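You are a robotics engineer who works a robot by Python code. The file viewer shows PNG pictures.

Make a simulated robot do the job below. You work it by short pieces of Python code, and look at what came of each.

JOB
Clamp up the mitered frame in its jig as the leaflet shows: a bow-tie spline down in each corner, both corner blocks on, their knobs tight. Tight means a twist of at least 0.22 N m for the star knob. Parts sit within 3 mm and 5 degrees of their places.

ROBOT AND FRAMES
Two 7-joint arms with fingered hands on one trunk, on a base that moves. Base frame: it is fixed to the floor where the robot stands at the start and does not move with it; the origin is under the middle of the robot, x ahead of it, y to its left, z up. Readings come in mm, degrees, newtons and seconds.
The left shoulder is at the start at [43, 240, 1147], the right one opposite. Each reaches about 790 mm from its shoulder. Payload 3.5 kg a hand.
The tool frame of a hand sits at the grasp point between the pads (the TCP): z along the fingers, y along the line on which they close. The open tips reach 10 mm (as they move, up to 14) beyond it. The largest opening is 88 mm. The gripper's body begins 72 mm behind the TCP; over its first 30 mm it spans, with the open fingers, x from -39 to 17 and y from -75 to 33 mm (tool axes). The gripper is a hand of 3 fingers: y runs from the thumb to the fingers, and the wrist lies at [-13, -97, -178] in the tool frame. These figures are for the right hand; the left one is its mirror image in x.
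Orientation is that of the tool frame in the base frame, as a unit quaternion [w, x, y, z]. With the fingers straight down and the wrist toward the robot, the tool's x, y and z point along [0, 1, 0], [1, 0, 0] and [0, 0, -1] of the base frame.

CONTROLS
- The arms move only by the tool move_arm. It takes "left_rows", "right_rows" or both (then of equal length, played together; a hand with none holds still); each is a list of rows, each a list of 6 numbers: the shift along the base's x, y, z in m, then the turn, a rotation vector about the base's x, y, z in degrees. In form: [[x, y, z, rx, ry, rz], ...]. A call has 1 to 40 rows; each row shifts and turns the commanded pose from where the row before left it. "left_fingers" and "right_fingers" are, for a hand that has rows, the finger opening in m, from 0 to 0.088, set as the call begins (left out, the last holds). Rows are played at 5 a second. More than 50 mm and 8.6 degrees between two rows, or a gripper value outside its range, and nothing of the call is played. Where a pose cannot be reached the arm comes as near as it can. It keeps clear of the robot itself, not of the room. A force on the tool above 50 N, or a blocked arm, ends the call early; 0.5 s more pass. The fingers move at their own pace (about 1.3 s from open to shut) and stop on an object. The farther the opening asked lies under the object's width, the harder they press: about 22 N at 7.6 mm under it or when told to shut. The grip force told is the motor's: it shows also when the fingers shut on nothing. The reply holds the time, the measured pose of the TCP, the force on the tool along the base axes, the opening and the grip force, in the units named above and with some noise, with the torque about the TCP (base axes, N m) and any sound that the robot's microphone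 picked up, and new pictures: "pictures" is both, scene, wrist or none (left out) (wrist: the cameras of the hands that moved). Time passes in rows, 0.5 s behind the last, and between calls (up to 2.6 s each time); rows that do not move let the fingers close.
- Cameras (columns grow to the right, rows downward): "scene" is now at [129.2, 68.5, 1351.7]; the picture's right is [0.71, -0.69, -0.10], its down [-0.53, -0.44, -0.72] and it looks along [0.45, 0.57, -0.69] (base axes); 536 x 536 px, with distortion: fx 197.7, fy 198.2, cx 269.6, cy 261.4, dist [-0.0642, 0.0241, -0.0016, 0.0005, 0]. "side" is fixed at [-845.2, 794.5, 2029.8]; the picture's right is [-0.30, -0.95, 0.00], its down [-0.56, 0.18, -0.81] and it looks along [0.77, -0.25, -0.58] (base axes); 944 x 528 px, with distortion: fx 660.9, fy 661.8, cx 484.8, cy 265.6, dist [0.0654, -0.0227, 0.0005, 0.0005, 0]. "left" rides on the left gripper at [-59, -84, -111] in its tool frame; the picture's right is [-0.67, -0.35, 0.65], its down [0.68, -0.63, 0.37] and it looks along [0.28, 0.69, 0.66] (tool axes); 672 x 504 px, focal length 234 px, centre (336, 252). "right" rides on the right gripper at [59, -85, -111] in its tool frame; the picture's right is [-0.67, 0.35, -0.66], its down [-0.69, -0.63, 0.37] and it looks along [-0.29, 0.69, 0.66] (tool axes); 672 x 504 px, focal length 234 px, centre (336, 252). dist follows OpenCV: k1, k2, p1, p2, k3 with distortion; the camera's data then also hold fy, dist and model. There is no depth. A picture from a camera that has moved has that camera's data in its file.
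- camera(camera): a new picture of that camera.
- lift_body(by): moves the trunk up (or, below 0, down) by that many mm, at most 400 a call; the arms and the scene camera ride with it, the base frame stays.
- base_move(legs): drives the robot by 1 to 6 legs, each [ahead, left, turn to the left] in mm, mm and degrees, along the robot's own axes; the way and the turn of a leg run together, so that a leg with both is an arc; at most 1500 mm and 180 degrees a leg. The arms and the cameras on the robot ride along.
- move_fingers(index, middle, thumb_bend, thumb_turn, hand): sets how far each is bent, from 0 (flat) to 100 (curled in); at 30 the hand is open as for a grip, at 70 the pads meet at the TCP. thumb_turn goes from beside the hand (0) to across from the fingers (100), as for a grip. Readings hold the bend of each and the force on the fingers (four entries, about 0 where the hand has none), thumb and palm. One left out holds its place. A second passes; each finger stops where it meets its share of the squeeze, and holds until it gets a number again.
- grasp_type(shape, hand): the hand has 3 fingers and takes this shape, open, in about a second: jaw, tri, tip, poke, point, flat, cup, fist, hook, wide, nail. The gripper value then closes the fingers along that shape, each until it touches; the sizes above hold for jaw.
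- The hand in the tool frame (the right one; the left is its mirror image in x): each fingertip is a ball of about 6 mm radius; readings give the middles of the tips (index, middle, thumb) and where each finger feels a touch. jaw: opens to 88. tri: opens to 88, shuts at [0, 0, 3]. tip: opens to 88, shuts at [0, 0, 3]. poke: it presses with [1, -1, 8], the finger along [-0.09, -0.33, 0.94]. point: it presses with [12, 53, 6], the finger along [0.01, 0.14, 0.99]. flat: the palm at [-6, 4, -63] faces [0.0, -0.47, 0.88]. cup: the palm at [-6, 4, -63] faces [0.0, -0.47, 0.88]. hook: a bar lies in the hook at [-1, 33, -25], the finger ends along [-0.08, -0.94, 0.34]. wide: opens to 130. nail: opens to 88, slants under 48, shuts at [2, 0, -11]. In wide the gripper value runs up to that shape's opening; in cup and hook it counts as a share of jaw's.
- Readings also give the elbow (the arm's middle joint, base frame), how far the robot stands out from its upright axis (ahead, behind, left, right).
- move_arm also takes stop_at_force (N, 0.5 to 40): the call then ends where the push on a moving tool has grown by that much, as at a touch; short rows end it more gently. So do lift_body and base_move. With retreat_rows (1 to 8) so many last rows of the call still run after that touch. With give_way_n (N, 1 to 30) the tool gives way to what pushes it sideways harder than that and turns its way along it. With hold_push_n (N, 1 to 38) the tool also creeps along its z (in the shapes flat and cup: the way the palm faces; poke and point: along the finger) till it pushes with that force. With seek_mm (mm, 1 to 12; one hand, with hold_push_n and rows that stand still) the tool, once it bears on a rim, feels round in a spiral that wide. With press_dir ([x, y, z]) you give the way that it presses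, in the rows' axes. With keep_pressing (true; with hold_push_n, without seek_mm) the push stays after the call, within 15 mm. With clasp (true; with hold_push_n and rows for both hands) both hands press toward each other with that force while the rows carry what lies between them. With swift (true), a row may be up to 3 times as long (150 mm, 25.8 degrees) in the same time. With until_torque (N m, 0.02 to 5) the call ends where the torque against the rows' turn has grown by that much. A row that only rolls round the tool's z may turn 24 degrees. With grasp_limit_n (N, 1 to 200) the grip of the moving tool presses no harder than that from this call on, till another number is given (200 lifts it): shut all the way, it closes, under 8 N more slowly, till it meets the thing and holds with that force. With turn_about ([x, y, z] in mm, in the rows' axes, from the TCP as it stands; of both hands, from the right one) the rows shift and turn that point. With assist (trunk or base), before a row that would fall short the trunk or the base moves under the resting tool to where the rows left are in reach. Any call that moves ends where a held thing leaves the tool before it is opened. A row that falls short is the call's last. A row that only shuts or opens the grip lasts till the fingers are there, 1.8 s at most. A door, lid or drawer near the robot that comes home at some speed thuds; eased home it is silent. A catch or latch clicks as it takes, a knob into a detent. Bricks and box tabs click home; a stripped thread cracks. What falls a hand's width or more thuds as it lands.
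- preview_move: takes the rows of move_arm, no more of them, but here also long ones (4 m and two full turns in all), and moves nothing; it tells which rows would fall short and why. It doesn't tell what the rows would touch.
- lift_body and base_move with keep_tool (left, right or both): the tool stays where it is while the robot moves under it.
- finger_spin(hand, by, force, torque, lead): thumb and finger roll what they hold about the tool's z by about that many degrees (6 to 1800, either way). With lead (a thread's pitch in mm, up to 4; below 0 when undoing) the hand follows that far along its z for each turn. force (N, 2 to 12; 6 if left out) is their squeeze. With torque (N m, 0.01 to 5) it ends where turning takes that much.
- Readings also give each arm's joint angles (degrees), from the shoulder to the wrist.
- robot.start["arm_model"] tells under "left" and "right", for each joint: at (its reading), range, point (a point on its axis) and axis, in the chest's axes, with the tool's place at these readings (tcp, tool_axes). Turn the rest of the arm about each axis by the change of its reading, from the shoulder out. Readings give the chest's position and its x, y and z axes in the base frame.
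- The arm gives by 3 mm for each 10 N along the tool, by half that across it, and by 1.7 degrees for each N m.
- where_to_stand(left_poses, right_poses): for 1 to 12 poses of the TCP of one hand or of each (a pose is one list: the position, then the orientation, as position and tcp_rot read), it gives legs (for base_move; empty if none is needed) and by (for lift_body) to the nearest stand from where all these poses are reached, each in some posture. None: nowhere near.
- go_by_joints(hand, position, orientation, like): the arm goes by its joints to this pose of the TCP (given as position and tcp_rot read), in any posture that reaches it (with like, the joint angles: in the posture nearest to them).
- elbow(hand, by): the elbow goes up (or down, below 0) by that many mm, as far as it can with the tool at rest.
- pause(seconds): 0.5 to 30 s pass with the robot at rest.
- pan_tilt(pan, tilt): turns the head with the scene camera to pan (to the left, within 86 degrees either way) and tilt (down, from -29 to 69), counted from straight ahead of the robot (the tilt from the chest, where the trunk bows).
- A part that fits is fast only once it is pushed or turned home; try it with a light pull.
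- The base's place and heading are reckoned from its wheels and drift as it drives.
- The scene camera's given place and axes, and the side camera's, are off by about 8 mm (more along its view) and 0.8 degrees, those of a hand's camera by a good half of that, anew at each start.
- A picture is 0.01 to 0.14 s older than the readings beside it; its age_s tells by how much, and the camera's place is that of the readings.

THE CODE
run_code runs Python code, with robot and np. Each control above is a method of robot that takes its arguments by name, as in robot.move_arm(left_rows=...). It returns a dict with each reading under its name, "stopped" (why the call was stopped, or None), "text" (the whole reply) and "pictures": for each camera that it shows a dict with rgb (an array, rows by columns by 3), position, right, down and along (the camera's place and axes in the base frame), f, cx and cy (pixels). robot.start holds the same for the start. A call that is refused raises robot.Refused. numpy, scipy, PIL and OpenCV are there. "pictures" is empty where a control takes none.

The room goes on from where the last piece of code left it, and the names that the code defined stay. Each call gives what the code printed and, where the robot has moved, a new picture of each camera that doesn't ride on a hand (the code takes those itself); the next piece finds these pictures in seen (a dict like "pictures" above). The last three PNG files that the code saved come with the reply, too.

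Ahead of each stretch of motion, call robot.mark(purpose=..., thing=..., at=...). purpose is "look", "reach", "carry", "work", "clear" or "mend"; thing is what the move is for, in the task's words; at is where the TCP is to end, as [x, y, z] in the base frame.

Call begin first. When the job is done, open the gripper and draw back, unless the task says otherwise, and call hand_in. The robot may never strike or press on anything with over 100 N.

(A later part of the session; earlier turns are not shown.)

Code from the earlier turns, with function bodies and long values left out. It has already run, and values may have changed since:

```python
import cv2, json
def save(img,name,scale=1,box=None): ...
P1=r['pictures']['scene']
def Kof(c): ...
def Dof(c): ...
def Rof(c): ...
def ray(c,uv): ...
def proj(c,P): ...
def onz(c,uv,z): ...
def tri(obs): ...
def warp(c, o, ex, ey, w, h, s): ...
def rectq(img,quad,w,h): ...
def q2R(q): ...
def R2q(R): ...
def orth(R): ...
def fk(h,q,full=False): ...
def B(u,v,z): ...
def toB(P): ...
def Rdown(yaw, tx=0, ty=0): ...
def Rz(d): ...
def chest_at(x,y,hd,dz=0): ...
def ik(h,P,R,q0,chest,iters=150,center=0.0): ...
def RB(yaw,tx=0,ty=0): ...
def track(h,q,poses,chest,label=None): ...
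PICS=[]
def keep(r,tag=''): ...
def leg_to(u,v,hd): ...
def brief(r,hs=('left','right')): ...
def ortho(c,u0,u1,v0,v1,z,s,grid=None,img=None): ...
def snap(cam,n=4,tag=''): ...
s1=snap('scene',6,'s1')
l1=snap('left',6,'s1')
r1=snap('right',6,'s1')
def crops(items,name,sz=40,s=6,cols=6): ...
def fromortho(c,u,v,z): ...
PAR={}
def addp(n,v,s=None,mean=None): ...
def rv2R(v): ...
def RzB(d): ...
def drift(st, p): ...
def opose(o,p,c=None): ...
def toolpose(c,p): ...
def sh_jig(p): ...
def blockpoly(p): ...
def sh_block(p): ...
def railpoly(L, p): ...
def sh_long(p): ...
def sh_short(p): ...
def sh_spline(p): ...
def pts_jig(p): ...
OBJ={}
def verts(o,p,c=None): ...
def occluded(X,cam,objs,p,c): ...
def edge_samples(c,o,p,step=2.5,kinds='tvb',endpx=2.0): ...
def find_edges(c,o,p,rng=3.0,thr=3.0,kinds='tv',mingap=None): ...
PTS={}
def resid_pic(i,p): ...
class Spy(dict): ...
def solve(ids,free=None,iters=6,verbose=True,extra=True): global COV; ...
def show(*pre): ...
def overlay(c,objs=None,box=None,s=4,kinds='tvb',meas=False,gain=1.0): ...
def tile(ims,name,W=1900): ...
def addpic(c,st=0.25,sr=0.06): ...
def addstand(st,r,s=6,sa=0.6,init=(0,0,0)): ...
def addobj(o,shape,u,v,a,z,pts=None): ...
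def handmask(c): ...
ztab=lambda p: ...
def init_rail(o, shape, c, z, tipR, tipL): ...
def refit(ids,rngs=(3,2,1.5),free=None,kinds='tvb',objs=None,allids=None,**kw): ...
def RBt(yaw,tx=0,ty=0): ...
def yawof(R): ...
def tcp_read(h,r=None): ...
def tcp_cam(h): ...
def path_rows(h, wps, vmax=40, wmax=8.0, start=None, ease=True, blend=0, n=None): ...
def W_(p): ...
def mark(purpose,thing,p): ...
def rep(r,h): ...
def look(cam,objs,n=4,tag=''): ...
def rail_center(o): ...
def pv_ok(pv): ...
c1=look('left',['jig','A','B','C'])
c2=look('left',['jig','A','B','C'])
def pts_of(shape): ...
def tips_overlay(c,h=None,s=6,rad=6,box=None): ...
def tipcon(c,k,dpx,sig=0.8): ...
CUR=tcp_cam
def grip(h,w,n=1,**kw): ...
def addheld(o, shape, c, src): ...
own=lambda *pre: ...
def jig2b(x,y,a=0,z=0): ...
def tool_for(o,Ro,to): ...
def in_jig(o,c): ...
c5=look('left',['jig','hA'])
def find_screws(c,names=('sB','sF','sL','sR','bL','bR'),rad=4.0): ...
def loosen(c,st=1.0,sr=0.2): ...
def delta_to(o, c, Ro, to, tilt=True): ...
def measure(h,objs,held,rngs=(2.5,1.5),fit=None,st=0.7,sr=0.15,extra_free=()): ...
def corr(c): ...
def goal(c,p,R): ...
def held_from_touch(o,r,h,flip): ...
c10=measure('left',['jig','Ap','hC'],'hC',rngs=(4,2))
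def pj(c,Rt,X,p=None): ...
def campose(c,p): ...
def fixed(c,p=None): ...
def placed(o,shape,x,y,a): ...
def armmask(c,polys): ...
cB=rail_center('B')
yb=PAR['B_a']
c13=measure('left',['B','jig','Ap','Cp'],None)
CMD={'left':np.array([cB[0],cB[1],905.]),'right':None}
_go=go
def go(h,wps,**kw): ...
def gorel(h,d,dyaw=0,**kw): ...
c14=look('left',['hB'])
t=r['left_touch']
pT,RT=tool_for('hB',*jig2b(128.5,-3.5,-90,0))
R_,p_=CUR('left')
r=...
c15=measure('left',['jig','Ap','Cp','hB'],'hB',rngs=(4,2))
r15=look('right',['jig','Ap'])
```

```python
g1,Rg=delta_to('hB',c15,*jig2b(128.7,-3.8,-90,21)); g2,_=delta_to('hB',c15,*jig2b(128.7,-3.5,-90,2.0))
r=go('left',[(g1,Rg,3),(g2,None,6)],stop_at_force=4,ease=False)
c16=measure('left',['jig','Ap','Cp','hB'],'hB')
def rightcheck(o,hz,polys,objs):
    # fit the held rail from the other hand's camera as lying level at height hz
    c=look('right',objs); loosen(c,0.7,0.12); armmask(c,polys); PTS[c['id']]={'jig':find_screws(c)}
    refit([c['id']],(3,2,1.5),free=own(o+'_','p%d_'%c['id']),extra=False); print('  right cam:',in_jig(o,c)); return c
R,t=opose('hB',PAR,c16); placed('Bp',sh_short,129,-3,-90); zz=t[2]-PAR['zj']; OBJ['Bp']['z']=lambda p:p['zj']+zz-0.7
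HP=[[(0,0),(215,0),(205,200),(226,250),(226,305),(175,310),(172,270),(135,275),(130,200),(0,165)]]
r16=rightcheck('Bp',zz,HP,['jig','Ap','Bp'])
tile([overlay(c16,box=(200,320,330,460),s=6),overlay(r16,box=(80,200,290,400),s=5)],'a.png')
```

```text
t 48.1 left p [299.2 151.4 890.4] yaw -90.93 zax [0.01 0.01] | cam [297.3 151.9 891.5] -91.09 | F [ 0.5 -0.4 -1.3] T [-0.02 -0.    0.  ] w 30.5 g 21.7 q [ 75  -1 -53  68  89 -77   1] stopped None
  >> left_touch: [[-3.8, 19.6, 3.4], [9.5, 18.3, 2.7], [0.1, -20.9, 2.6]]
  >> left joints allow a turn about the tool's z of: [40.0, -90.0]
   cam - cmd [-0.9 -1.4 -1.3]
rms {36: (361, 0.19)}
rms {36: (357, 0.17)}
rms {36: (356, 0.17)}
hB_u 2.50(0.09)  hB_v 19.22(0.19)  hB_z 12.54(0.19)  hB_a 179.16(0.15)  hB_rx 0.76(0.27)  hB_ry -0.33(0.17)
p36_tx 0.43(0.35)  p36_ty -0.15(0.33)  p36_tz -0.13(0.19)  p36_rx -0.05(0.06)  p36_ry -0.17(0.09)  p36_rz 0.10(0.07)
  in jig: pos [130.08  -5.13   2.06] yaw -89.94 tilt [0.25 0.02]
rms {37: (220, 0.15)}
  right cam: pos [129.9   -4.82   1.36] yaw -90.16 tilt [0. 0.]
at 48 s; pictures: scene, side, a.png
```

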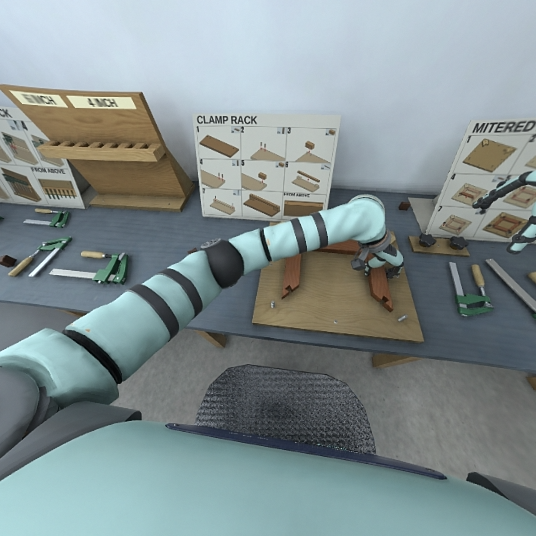

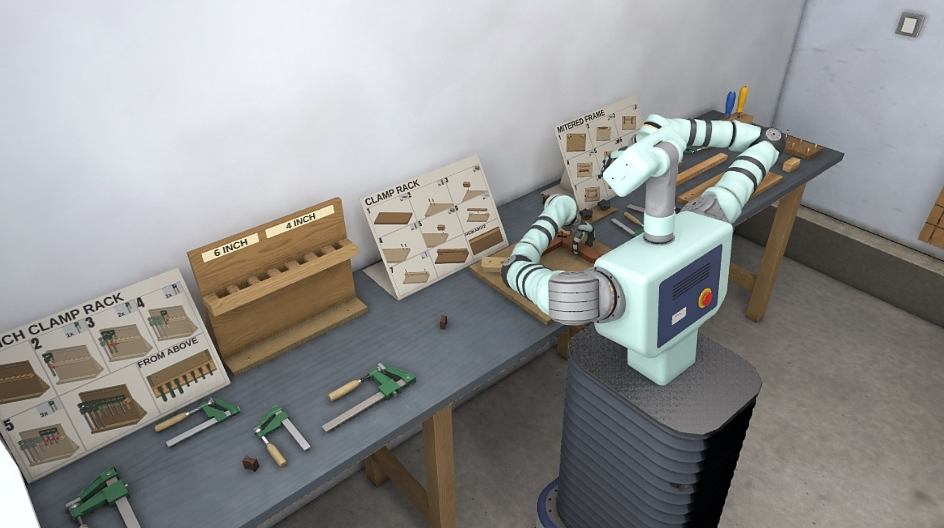

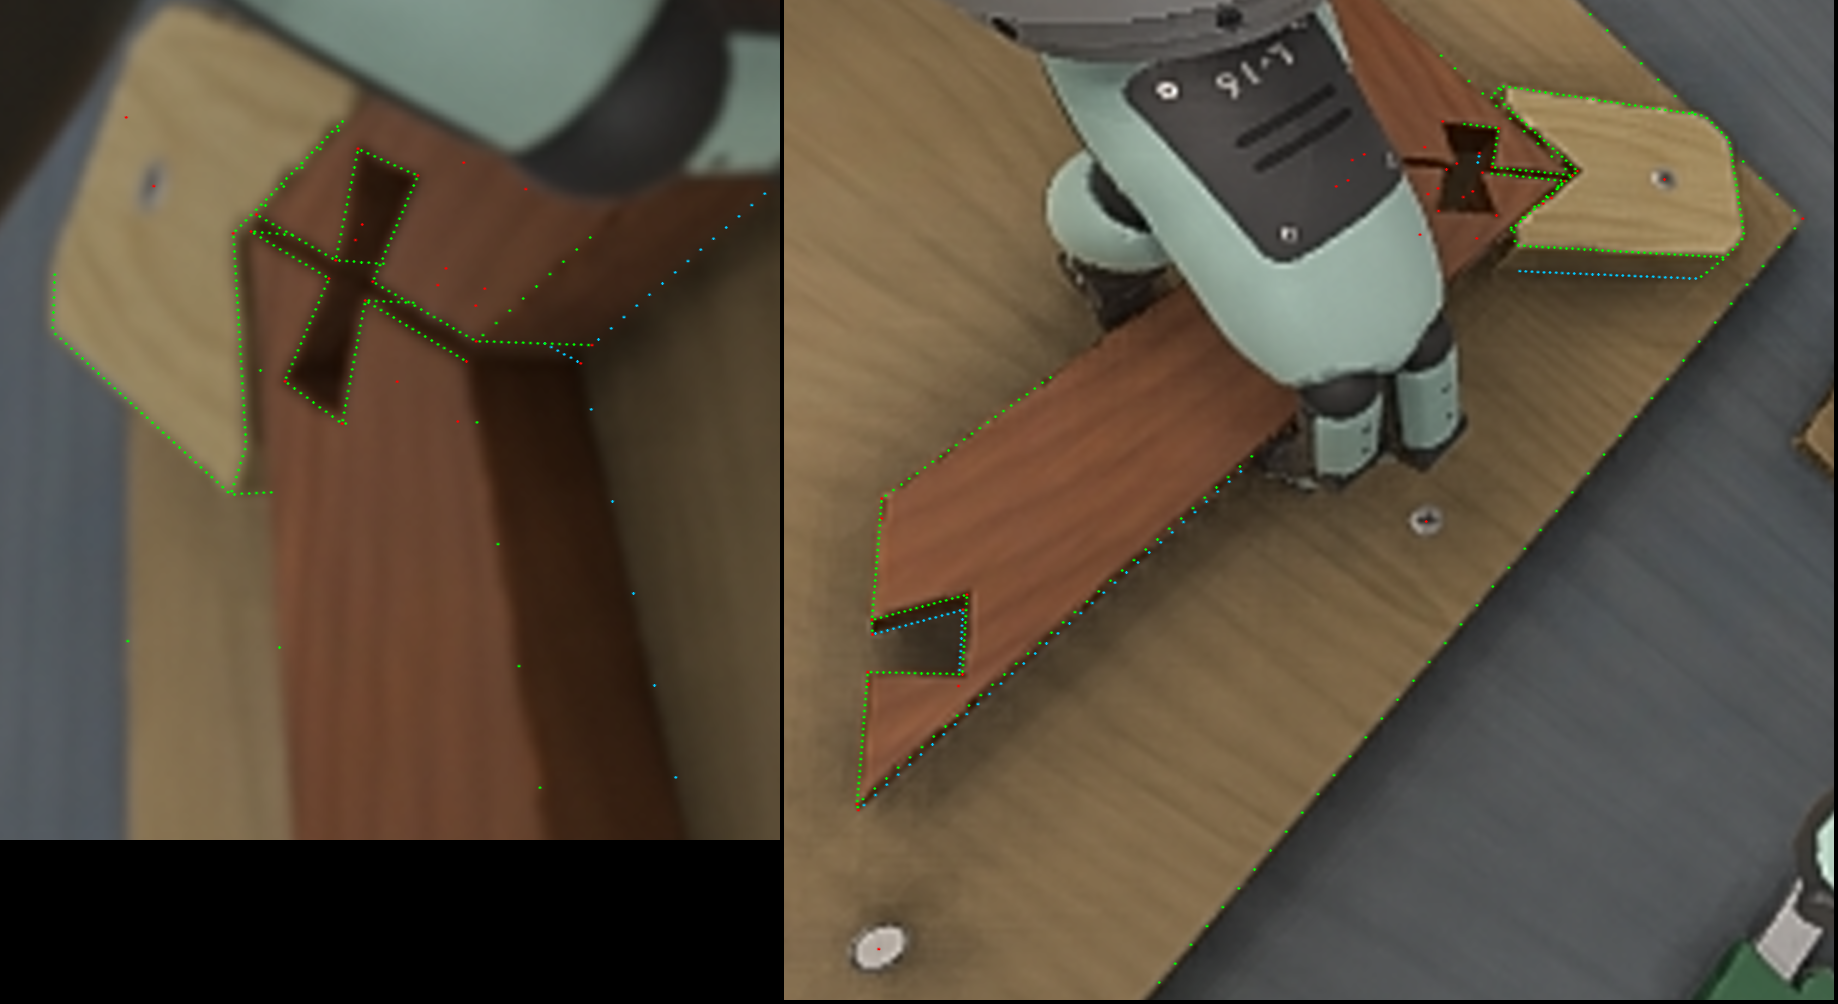

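```python
r=gorel('left',(0.2,5.2,-1.4),dyaw=0.1,n=3,hold=1,stop_at_force=4)
c17=measure('left',['jig','Ap','Cp','hB'],'hB')
OBJ['Bp']['z']='zj'; PAR['Bp_v']+=4.8
r17=rightcheck('Bp',0,HP,['jig','Ap','Bp'])
tile([overlay(c17,box=(200,320,330,460),s=6,kinds='v'),overlay(r17,box=(80,200,290,400),s=5,kinds='v')],'a.png')
```

```text
t 49.0 left p [296.7 156.6 890.5] yaw -90.93 zax [0.01 0.01] | cam [297.9 156.4 890.3] -91.04 | F [ 0.1 -0.2 -0.6] T [-0.01  0.01  0.01] w 30.2 g 21.9 q [ 76  -1 -53  66  89 -77   0] stopped None
  >> left_touch: [[-3.9, 18.6, 2.6], [8.9, 18.8, 2.8], [1.0, -20.6, 2.4]]
  >> left joints allow a turn about the tool's z of: [30.0, -90.0]
   cam - cmd [-0.5 -2.2 -1.1]
rms {38: (343, 0.18)}
rms {38: (349, 0.19)}
rms {38: (349, 0.19)}
hB_u 2.51(0.09)  hB_v 19.50(0.19)  hB_z 12.73(0.20)  hB_a 179.25(0.15)  hB_rx 0.50(0.27)  hB_ry -0.26(0.17)
p38_tx 0.05(0.35)  p38_ty -0.20(0.34)  p38_tz -0.24(0.19)  p38_rx -0.01(0.06)  p38_ry -0.18(0.09)  p38_rz 0.09(0.07)
  in jig: pos [130.54  -0.66   0.64] yaw -89.99 tilt [-0.08 -0.08]
rms {39: (218, 0.16)}
  right cam: pos [129.74   0.26   0.  ] yaw -89.79 tilt [0. 0.]
at 49 s; pictures: scene, side, a.png
```

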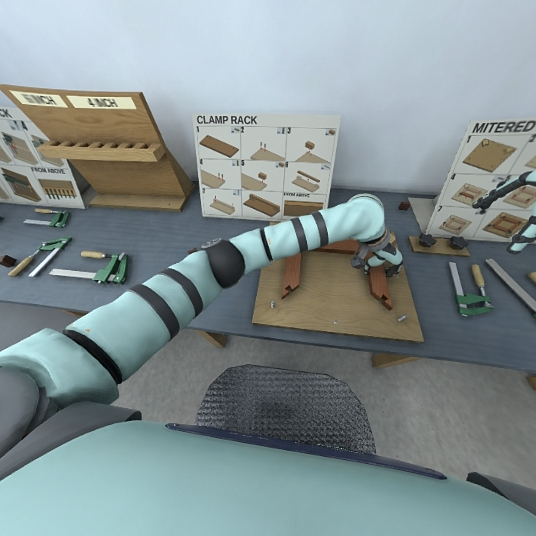

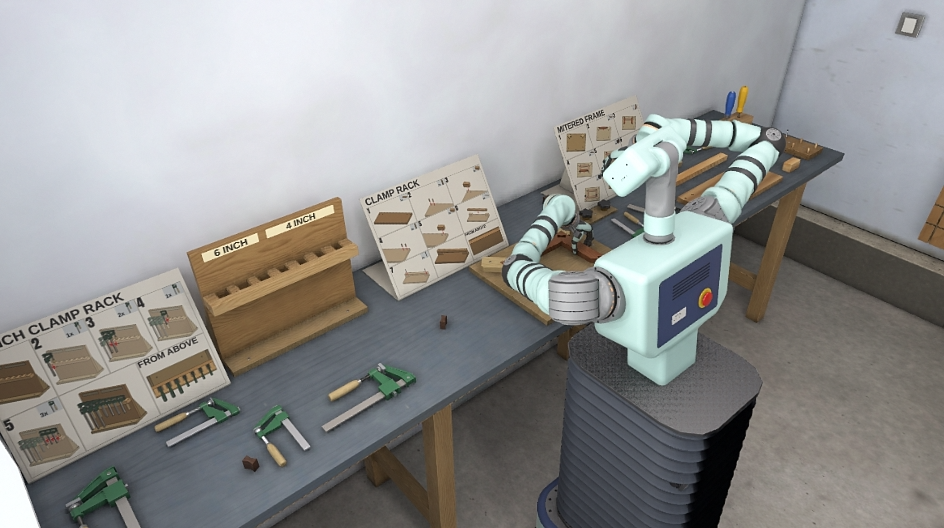

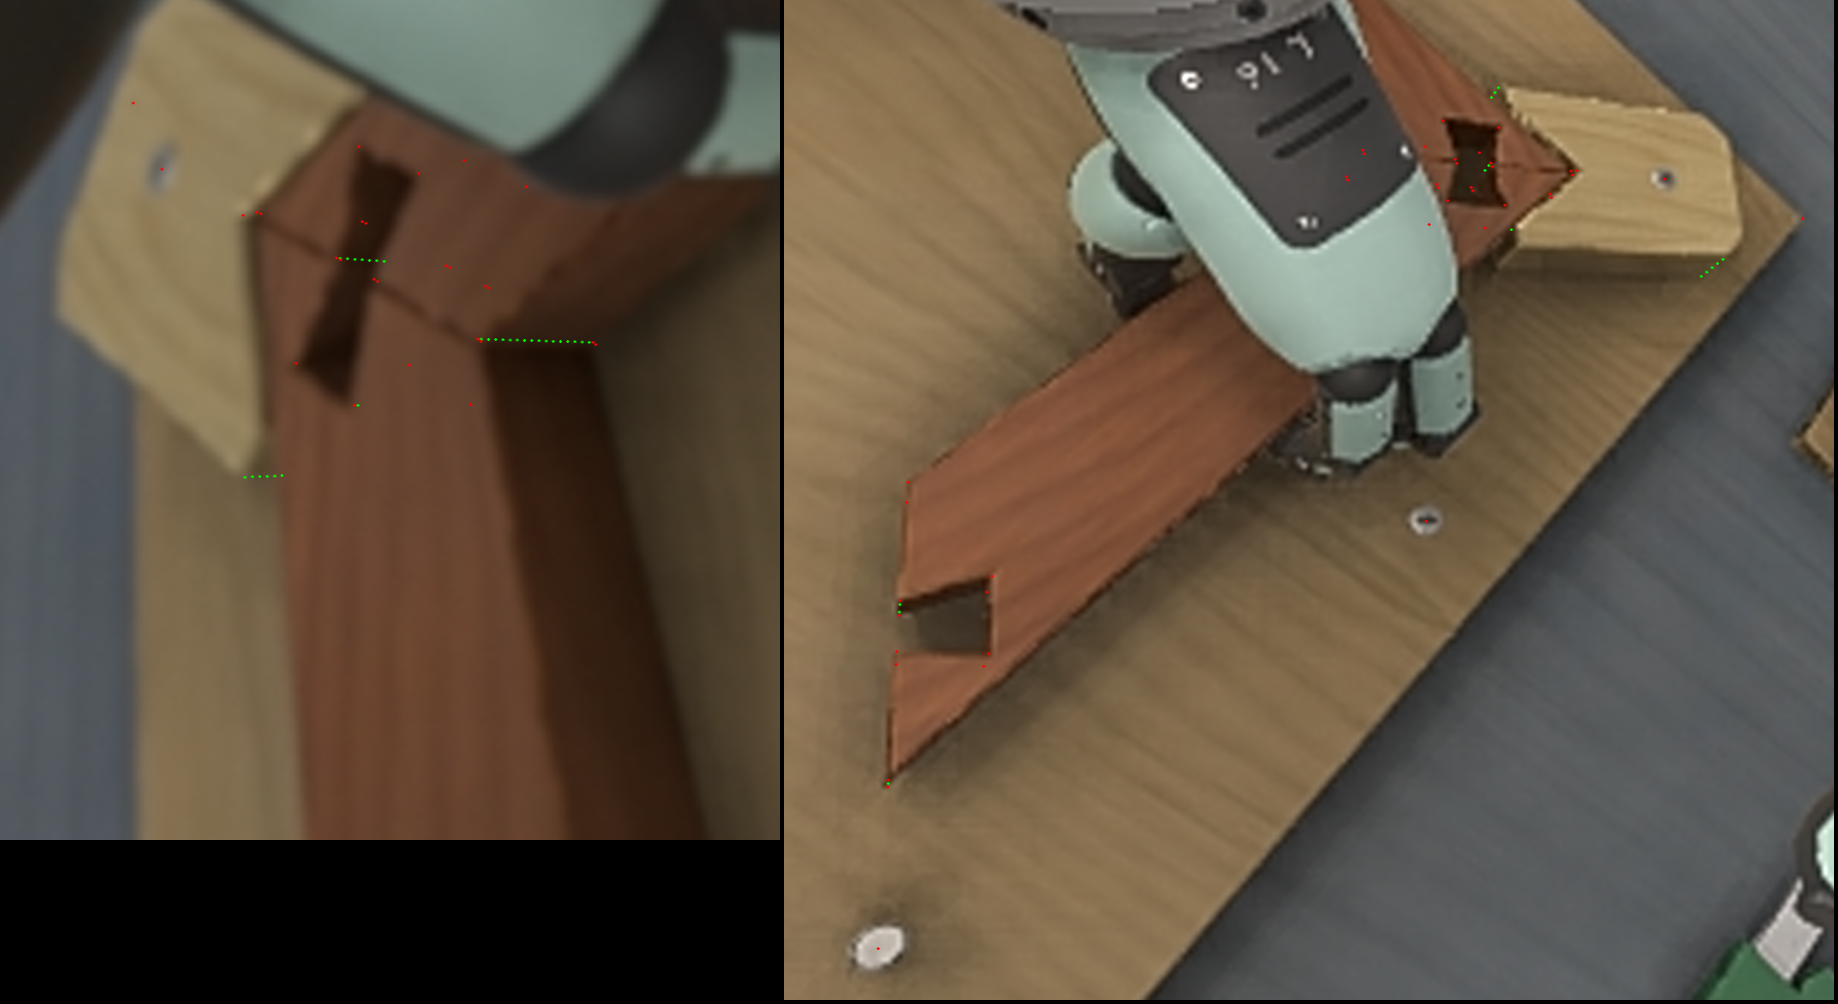

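```python
sdA=snap('side',8,'sideA'); sd0=PICS[3]; 
sdB=[c for c in PICS if c['cam']=='side'][1]; print(sdB['id'])
PICS[3]['objs']=['jig','A','C']; PICS[3]['mask']=None
armmask(PICS[3],[[(455,395),(460,300),(490,230),(515,210),(555,245),(555,262),(520,275),(500,330),(600,300),(650,280),(700,420)]])
sdB['objs']=['jig','A2','B','C']; sdB['fit']=['jig','B','C']; sdB['mask']=None
armmask(sdB,[[(350,270),(390,262),(430,295),(440,340),(530,295),(560,278),(610,265),(610,200),(944,150),(944,528),(420,390),(360,320)]])
PTS[3]={'jig':dict(cFL=np.array([547.5,319.3]),cFR=np.array([640,265.3]),cBR=np.array([569,221.5]),tL=np.array([547.7,298]),tR=np.array([619.7,256.5]))}
solve([3],free=own('side_'),extra=False); PTS[3]={}
refit([3,sdB['id']],(2,1.5,1.5),free=own('side_r','side_t'),extra=False); show('side')
fs=fixed(sdA); fr=fixed(r1)
p1=dict(P1,cam='scene',stand=0,id=999,r=robot.start); fp=fixed(p1)
ims=[ortho(fs,900,1750,-80,620,861,1.1,50),ortho(fp,900,1750,-80,620,861,1.1,50)]
tile(ims,'a.png')
tile([cv2.resize(sdA['rgb'][70:200,640:860].astype(np.uint8),None,fx=6,fy=6,interpolation=cv2.INTER_CUBIC)],'b.png')
tile([overlay(sdB,box=(300,200,660,380),s=5)],'c.png')
```

```text
14
rms {3: (10, 0.26)}
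rms {3: (315, 0.07), 14: (259, 0.1)}
rms {3: (315, 0.07), 14: (259, 0.1)}
side_tx 1.55(3.34)  side_ty -1.48(3.06)  side_tz 0.80(1.95)  side_rx -0.22(0.09)  side_ry -0.14(0.10)  side_rz 0.15(0.05)  side_df -0.16(0.00)  side_dx 0.06(0.00)  side_dy -0.02(0.00)
at 49 s; pictures: a.png, b.png, c.png
```

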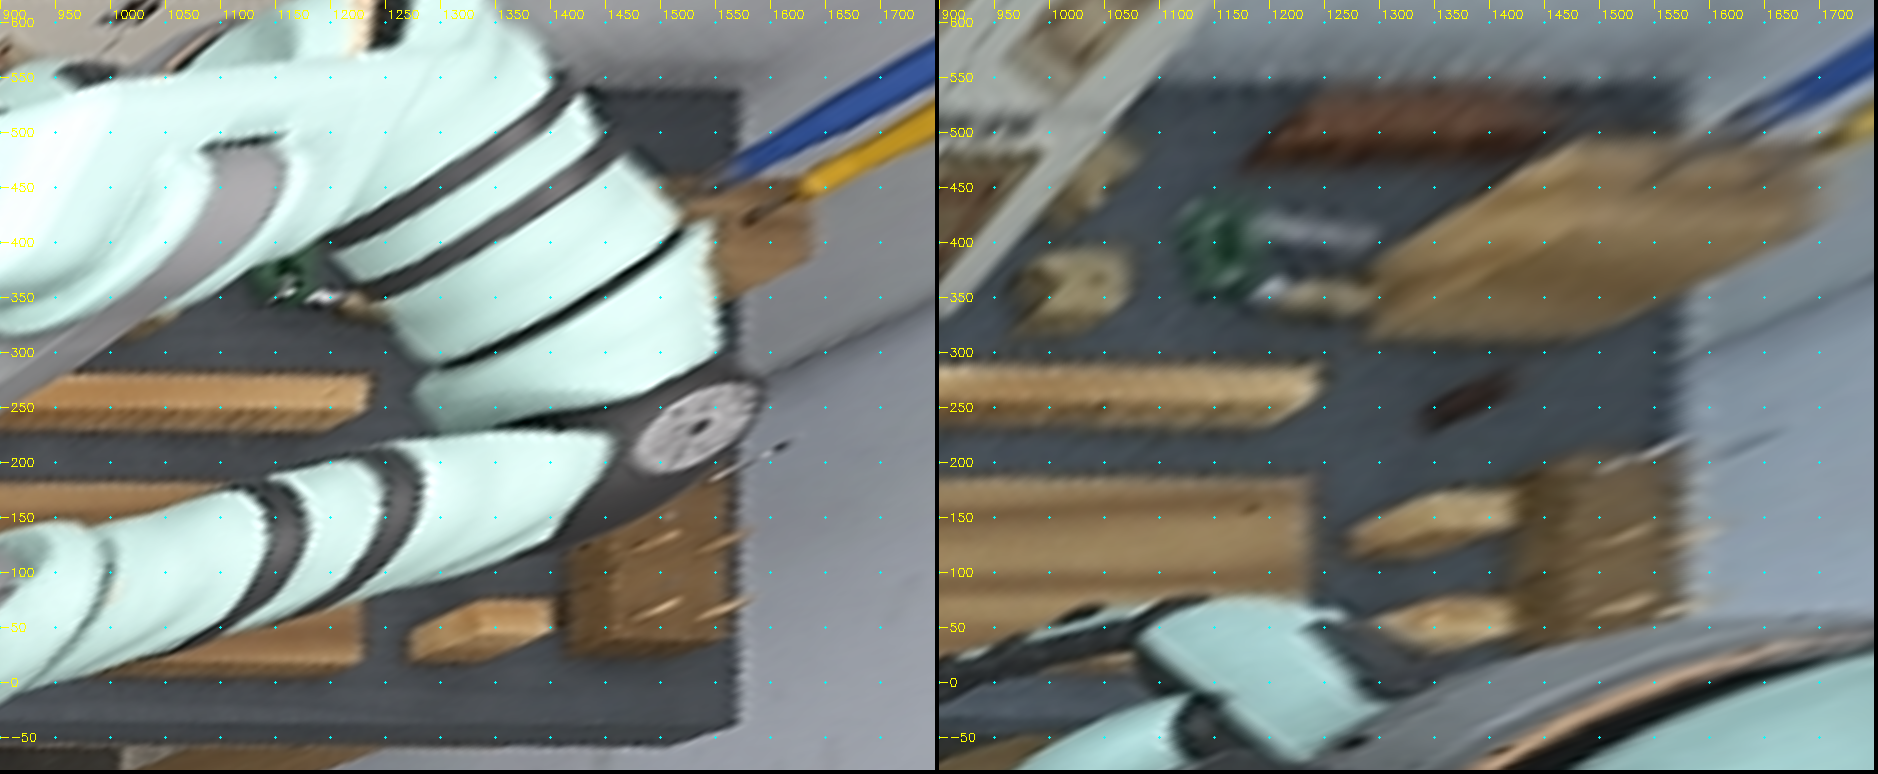

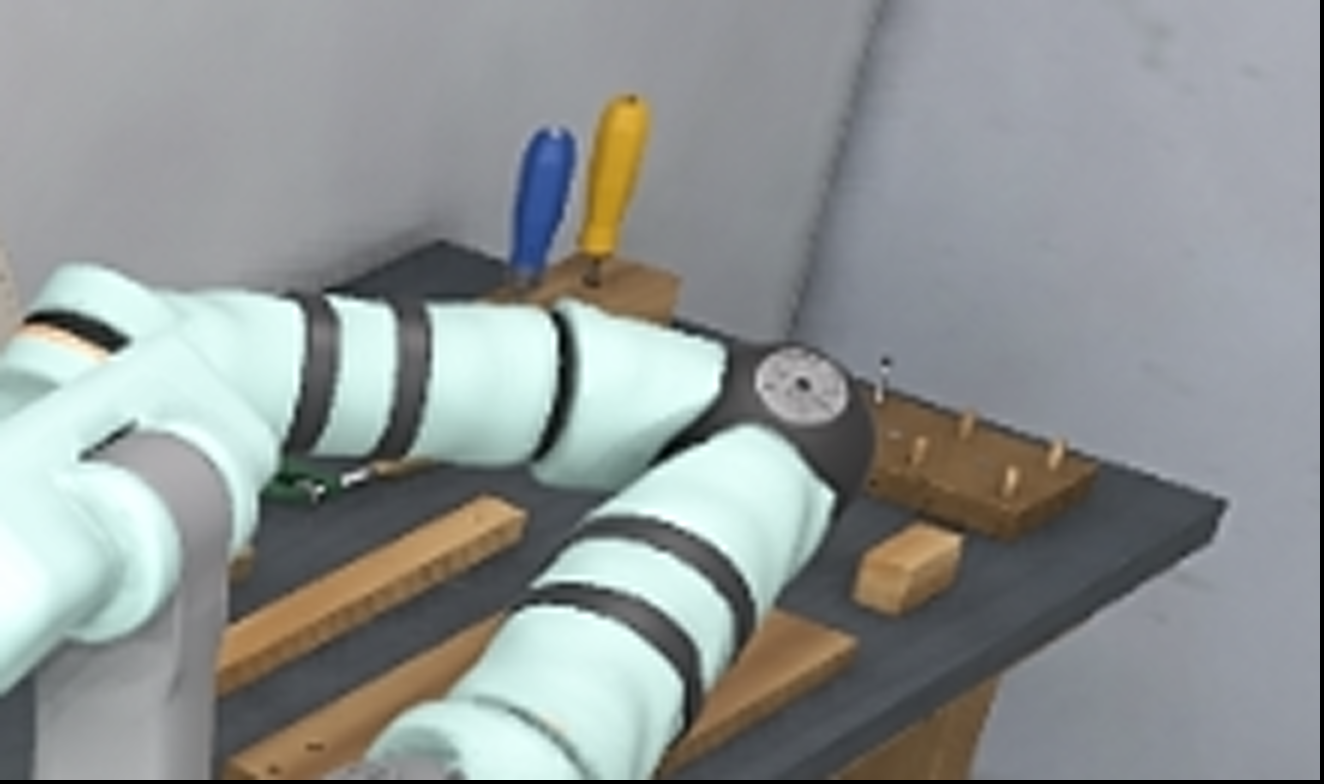

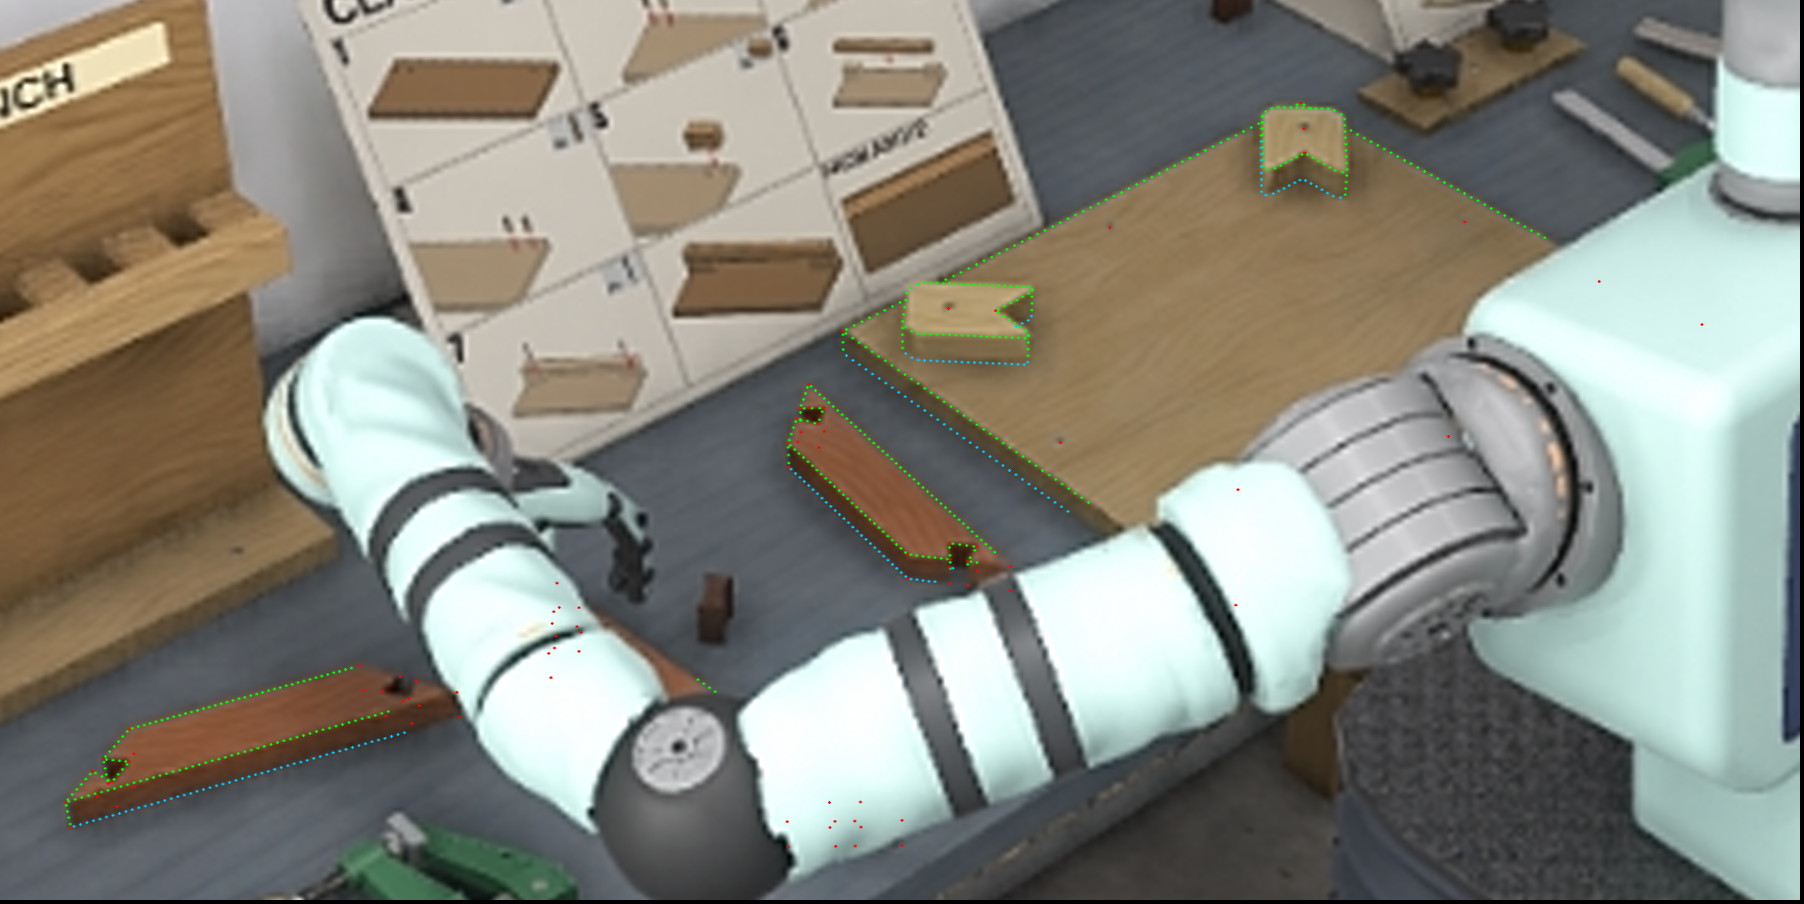

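```python
np.set_printoptions(precision=1,suppress=True,linewidth=170)
f3=fixed(PICS[3]); f15=fixed(c15); f10=fixed(c10); f13=fixed(c13); f2=fixed(c2); fr0=fixed(PICS[1]); fs1=fixed(s1)
def T(name,*obs):
    X,e=tri(list(obs)); print(name,toB(X),e)
T('blue top',(f3,(732,91.5)),(fp,(354,167.5)),(f15,(438/2.5,261/2.5)),(fr0,(491,229)))
T('yellow top',(f3,(745,86)),(fp,(362,165.5)),(f15,(448/2.5,250/2.5)))
T('leaflet TL',(f3,(554,127)),(fp,(215,170.5)),(fr,(443,179)),(f10,(88/2.5,520/2.5)))
T('leaflet TR',(f3,(636.5,96)),(fp,(291,160.5)),(fr0,(446.5,126)),(f10,(281/2.5,346/2.5)))
T('leaflet BR',(f3,(658,174)),(fp,(304,217)),(fr0,(384,202)),(fr,(433,388.5)))
T('leaflet BL',(f3,(579,211)),(fp,(236.5,240)),(fr,(320,278)))
T('foot back L',(f3,(541,193)),(fr,(348.5,230.5)))
T('rackleaf TR',(f3,(478,155)),(fs1,(341,116)),(fr,(325.5,3.5)))
T('switch',(f3,(909,24)),(fp,(456,139)),(f15,(473/2.5,42/2.5)))
print('floor at wall',toB(onz(fp,[(385,270),(440,305),(487,328)],0)),toB(onz(f3,[(800,262),(870,295),(943,330)],0)))
print('drawer',toB(onz(fp,[(487,342),(535,372)],0)))
print('leg',toB(onz(f3,[(748,320),(760,322)],0)))
tile([ortho(f3,900,1750,-80,620,861,1.1,50),ortho(fr,900,1750,-80,620,861,1.1,50)],'a.png')
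tile([ortho(f3,380,640,230,600,861,2.5,20),ortho(fr,380,640,230,600,861,2.5,20)],'b.png')
```

```text
blue top [1347.9  352.  1052.4] [[-0.6, 0.3], [0.6, 0.0], [-0.5, 0.1], [-0.0, -0.1]]
yellow top [1436.6  349.9 1051.7] [[-0.3, 0.4], [0.5, 0.3], [-1.1, 0.1]]
leaflet TL [ 491.4  479.  1124.2] [[-0.3, -1.0], [0.1, 2.1], [1.7, 0.3], [-2.8, -0.6]]
leaflet TR [ 911.4  474.7 1118.3] [[-0.2, -0.5], [-0.6, -0.0], [0.4, 0.2], [1.4, -0.4]]
leaflet BR [907.9 329.  862.9] [[-0.3, -0.6], [0.2, -0.7], [-0.8, 0.5], [-0.8, 0.5]]
leaflet BL [480.1 328.6 875.4] [[0.1, -0.8], [0.3, 0.8], [0.1, -1.0]]
foot back L [492.9 522.9 857.1] [[-0.2, -0.8], [-0.9, 0.7]]
rackleaf TR [ 172.8  490.8 1122.5] [[-0.3, -0.8], [0.6, 0.6], [-1.4, -0.4]]
switch [2175.9   97.2 1191. ] [[0.6, 0.3], [-0.4, -0.3], [0.1, -0.1]]
floor at wall [[2063.4   81.9    0. ]
 [2012.3 -468.     0. ]
 [2053.  -793.8    0. ]] [[2079.4  161.1    0. ]
 [2068.9 -194.2    0. ]
 [2054.6 -516.4   -0. ]]
drawer [[ 1896.   -819.3     0. ]
 [ 1868.5 -1050.2     0. ]]
leg [[1464.2   81.9    0. ]
 [1492.8   38.6    0. ]]
at 49 s; pictures: a.png, b.png
```

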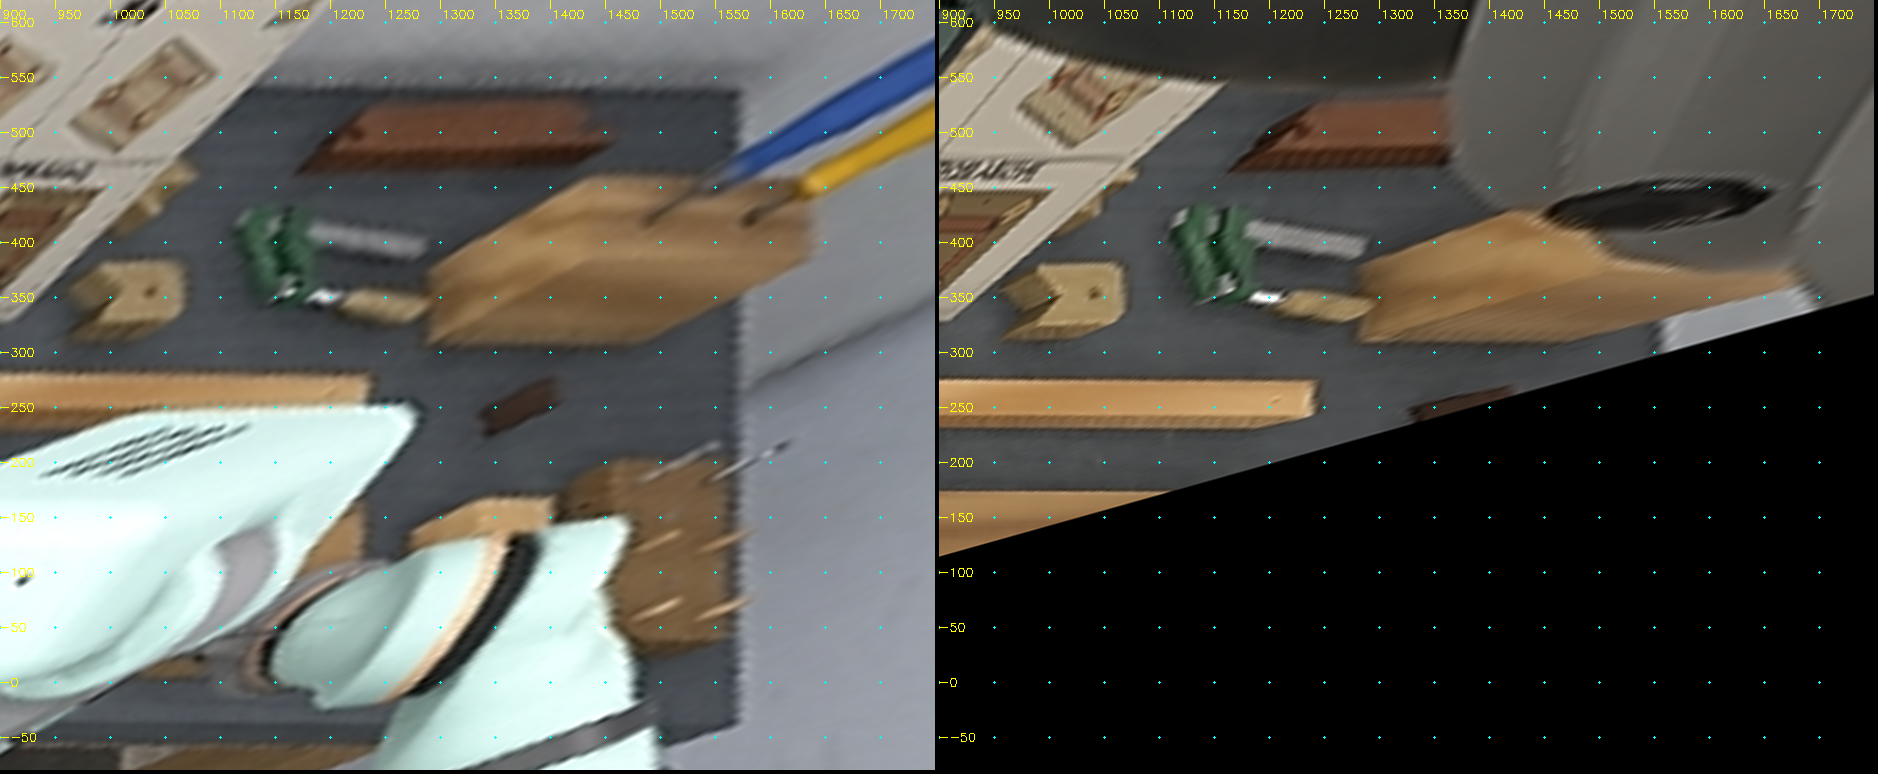

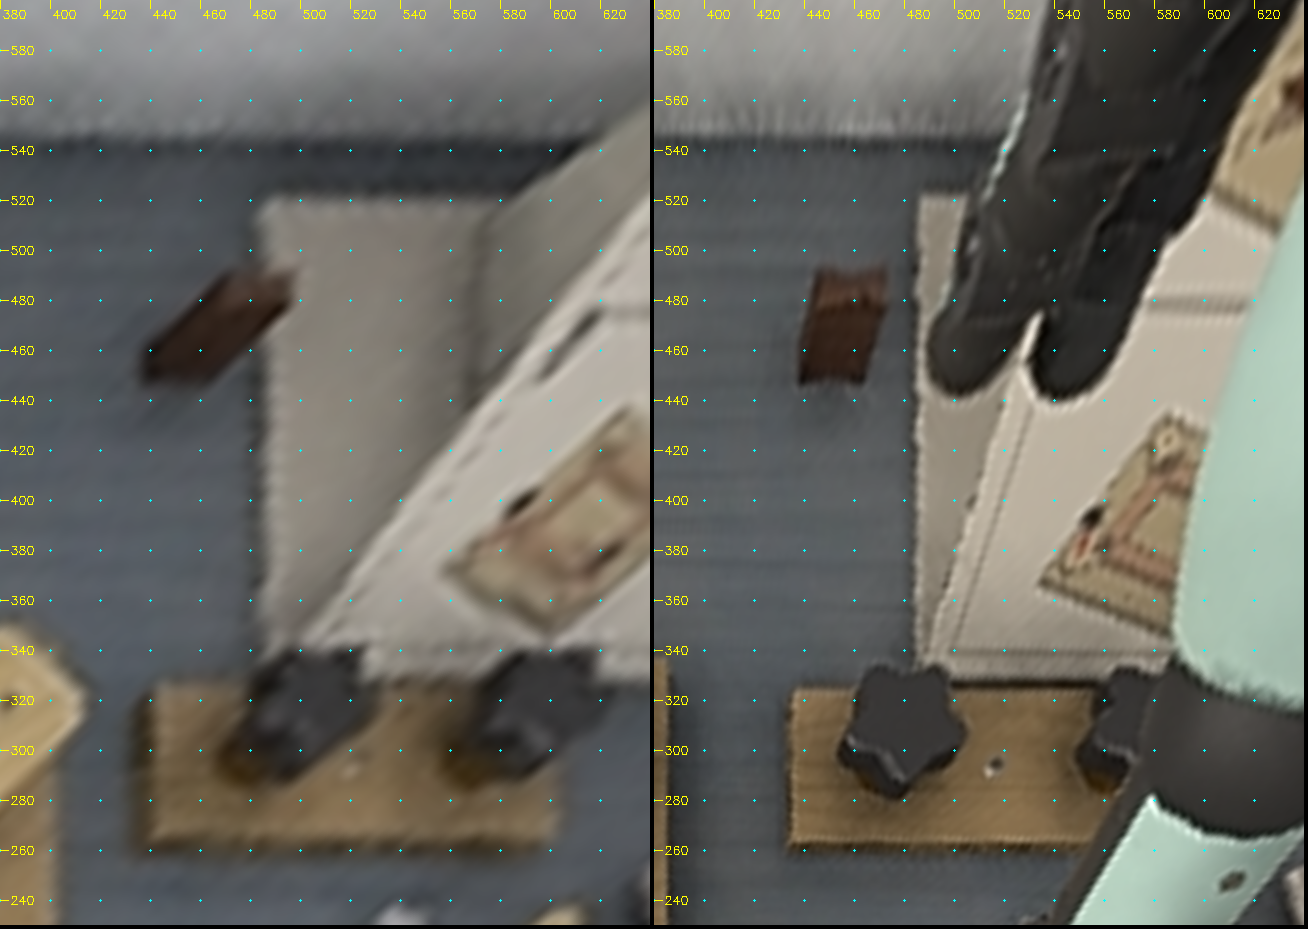

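```python
np.set_printoptions(precision=2,suppress=True,linewidth=170)
def cropat(c,X,rad=22,s=8,objs=None,gain=1.6,kinds='tvb',meas=False):
    w=pj(c,campose(c,PAR),np.array(X,float)); box=(int(w[0])-rad,int(w[1])-rad,int(w[0])+rad,int(w[1])+rad)
    if objs: return overlay(c,objs,box=box,s=s,gain=gain,kinds=kinds,meas=meas)
    M=np.float32([[1/s,0,box[0]],[0,1/s,box[1]]])
    return cv2.warpAffine(np.clip(255*(np.asarray(c['rgb'])/255.)**(1/gain),0,255).astype(np.uint8),M,(int(2*rad*s),int(2*rad*s)),flags=cv2.INTER_CUBIC|cv2.WARP_INVERSE_MAP)
PAR.update(spH=30,spD=12.5,spB=14,spA=8)
addobj('S3',sh_spline,450,454,0,ztab,pts_of(sh_spline))
addobj('S2',sh_spline,-215,176,55,ztab,pts_of(sh_spline))
addobj('S1',sh_spline,-790,75,100,ztab,pts_of(sh_spline))
addobj('S4',sh_spline,1345,237,0,ztab,pts_of(sh_spline))
zt=ztab(PAR)
tile([ortho(fixed(c1),-260,-170,130,220,zt+30,6,10),ortho(fixed(l1),-260,-170,130,220,zt+30,6,10),ortho(fixed(c2),-260,-170,130,220,zt+30,6,10),
      ortho(f3,-840,-750,30,120,zt+30,6,10),ortho(fixed(l1),-840,-750,30,120,zt+30,6,10),ortho(fixed(s1),-840,-750,30,120,zt+30,6,10),
      ortho(f3,1300,1390,190,280,zt+30,6,10),ortho(f15,1300,1390,190,280,zt+30,6,10),ortho(fixed(c5),405,495,410,500,zt+30,6,10)],'a.png',W=1700)
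```

```text
at 49 s; pictures: a.png
```

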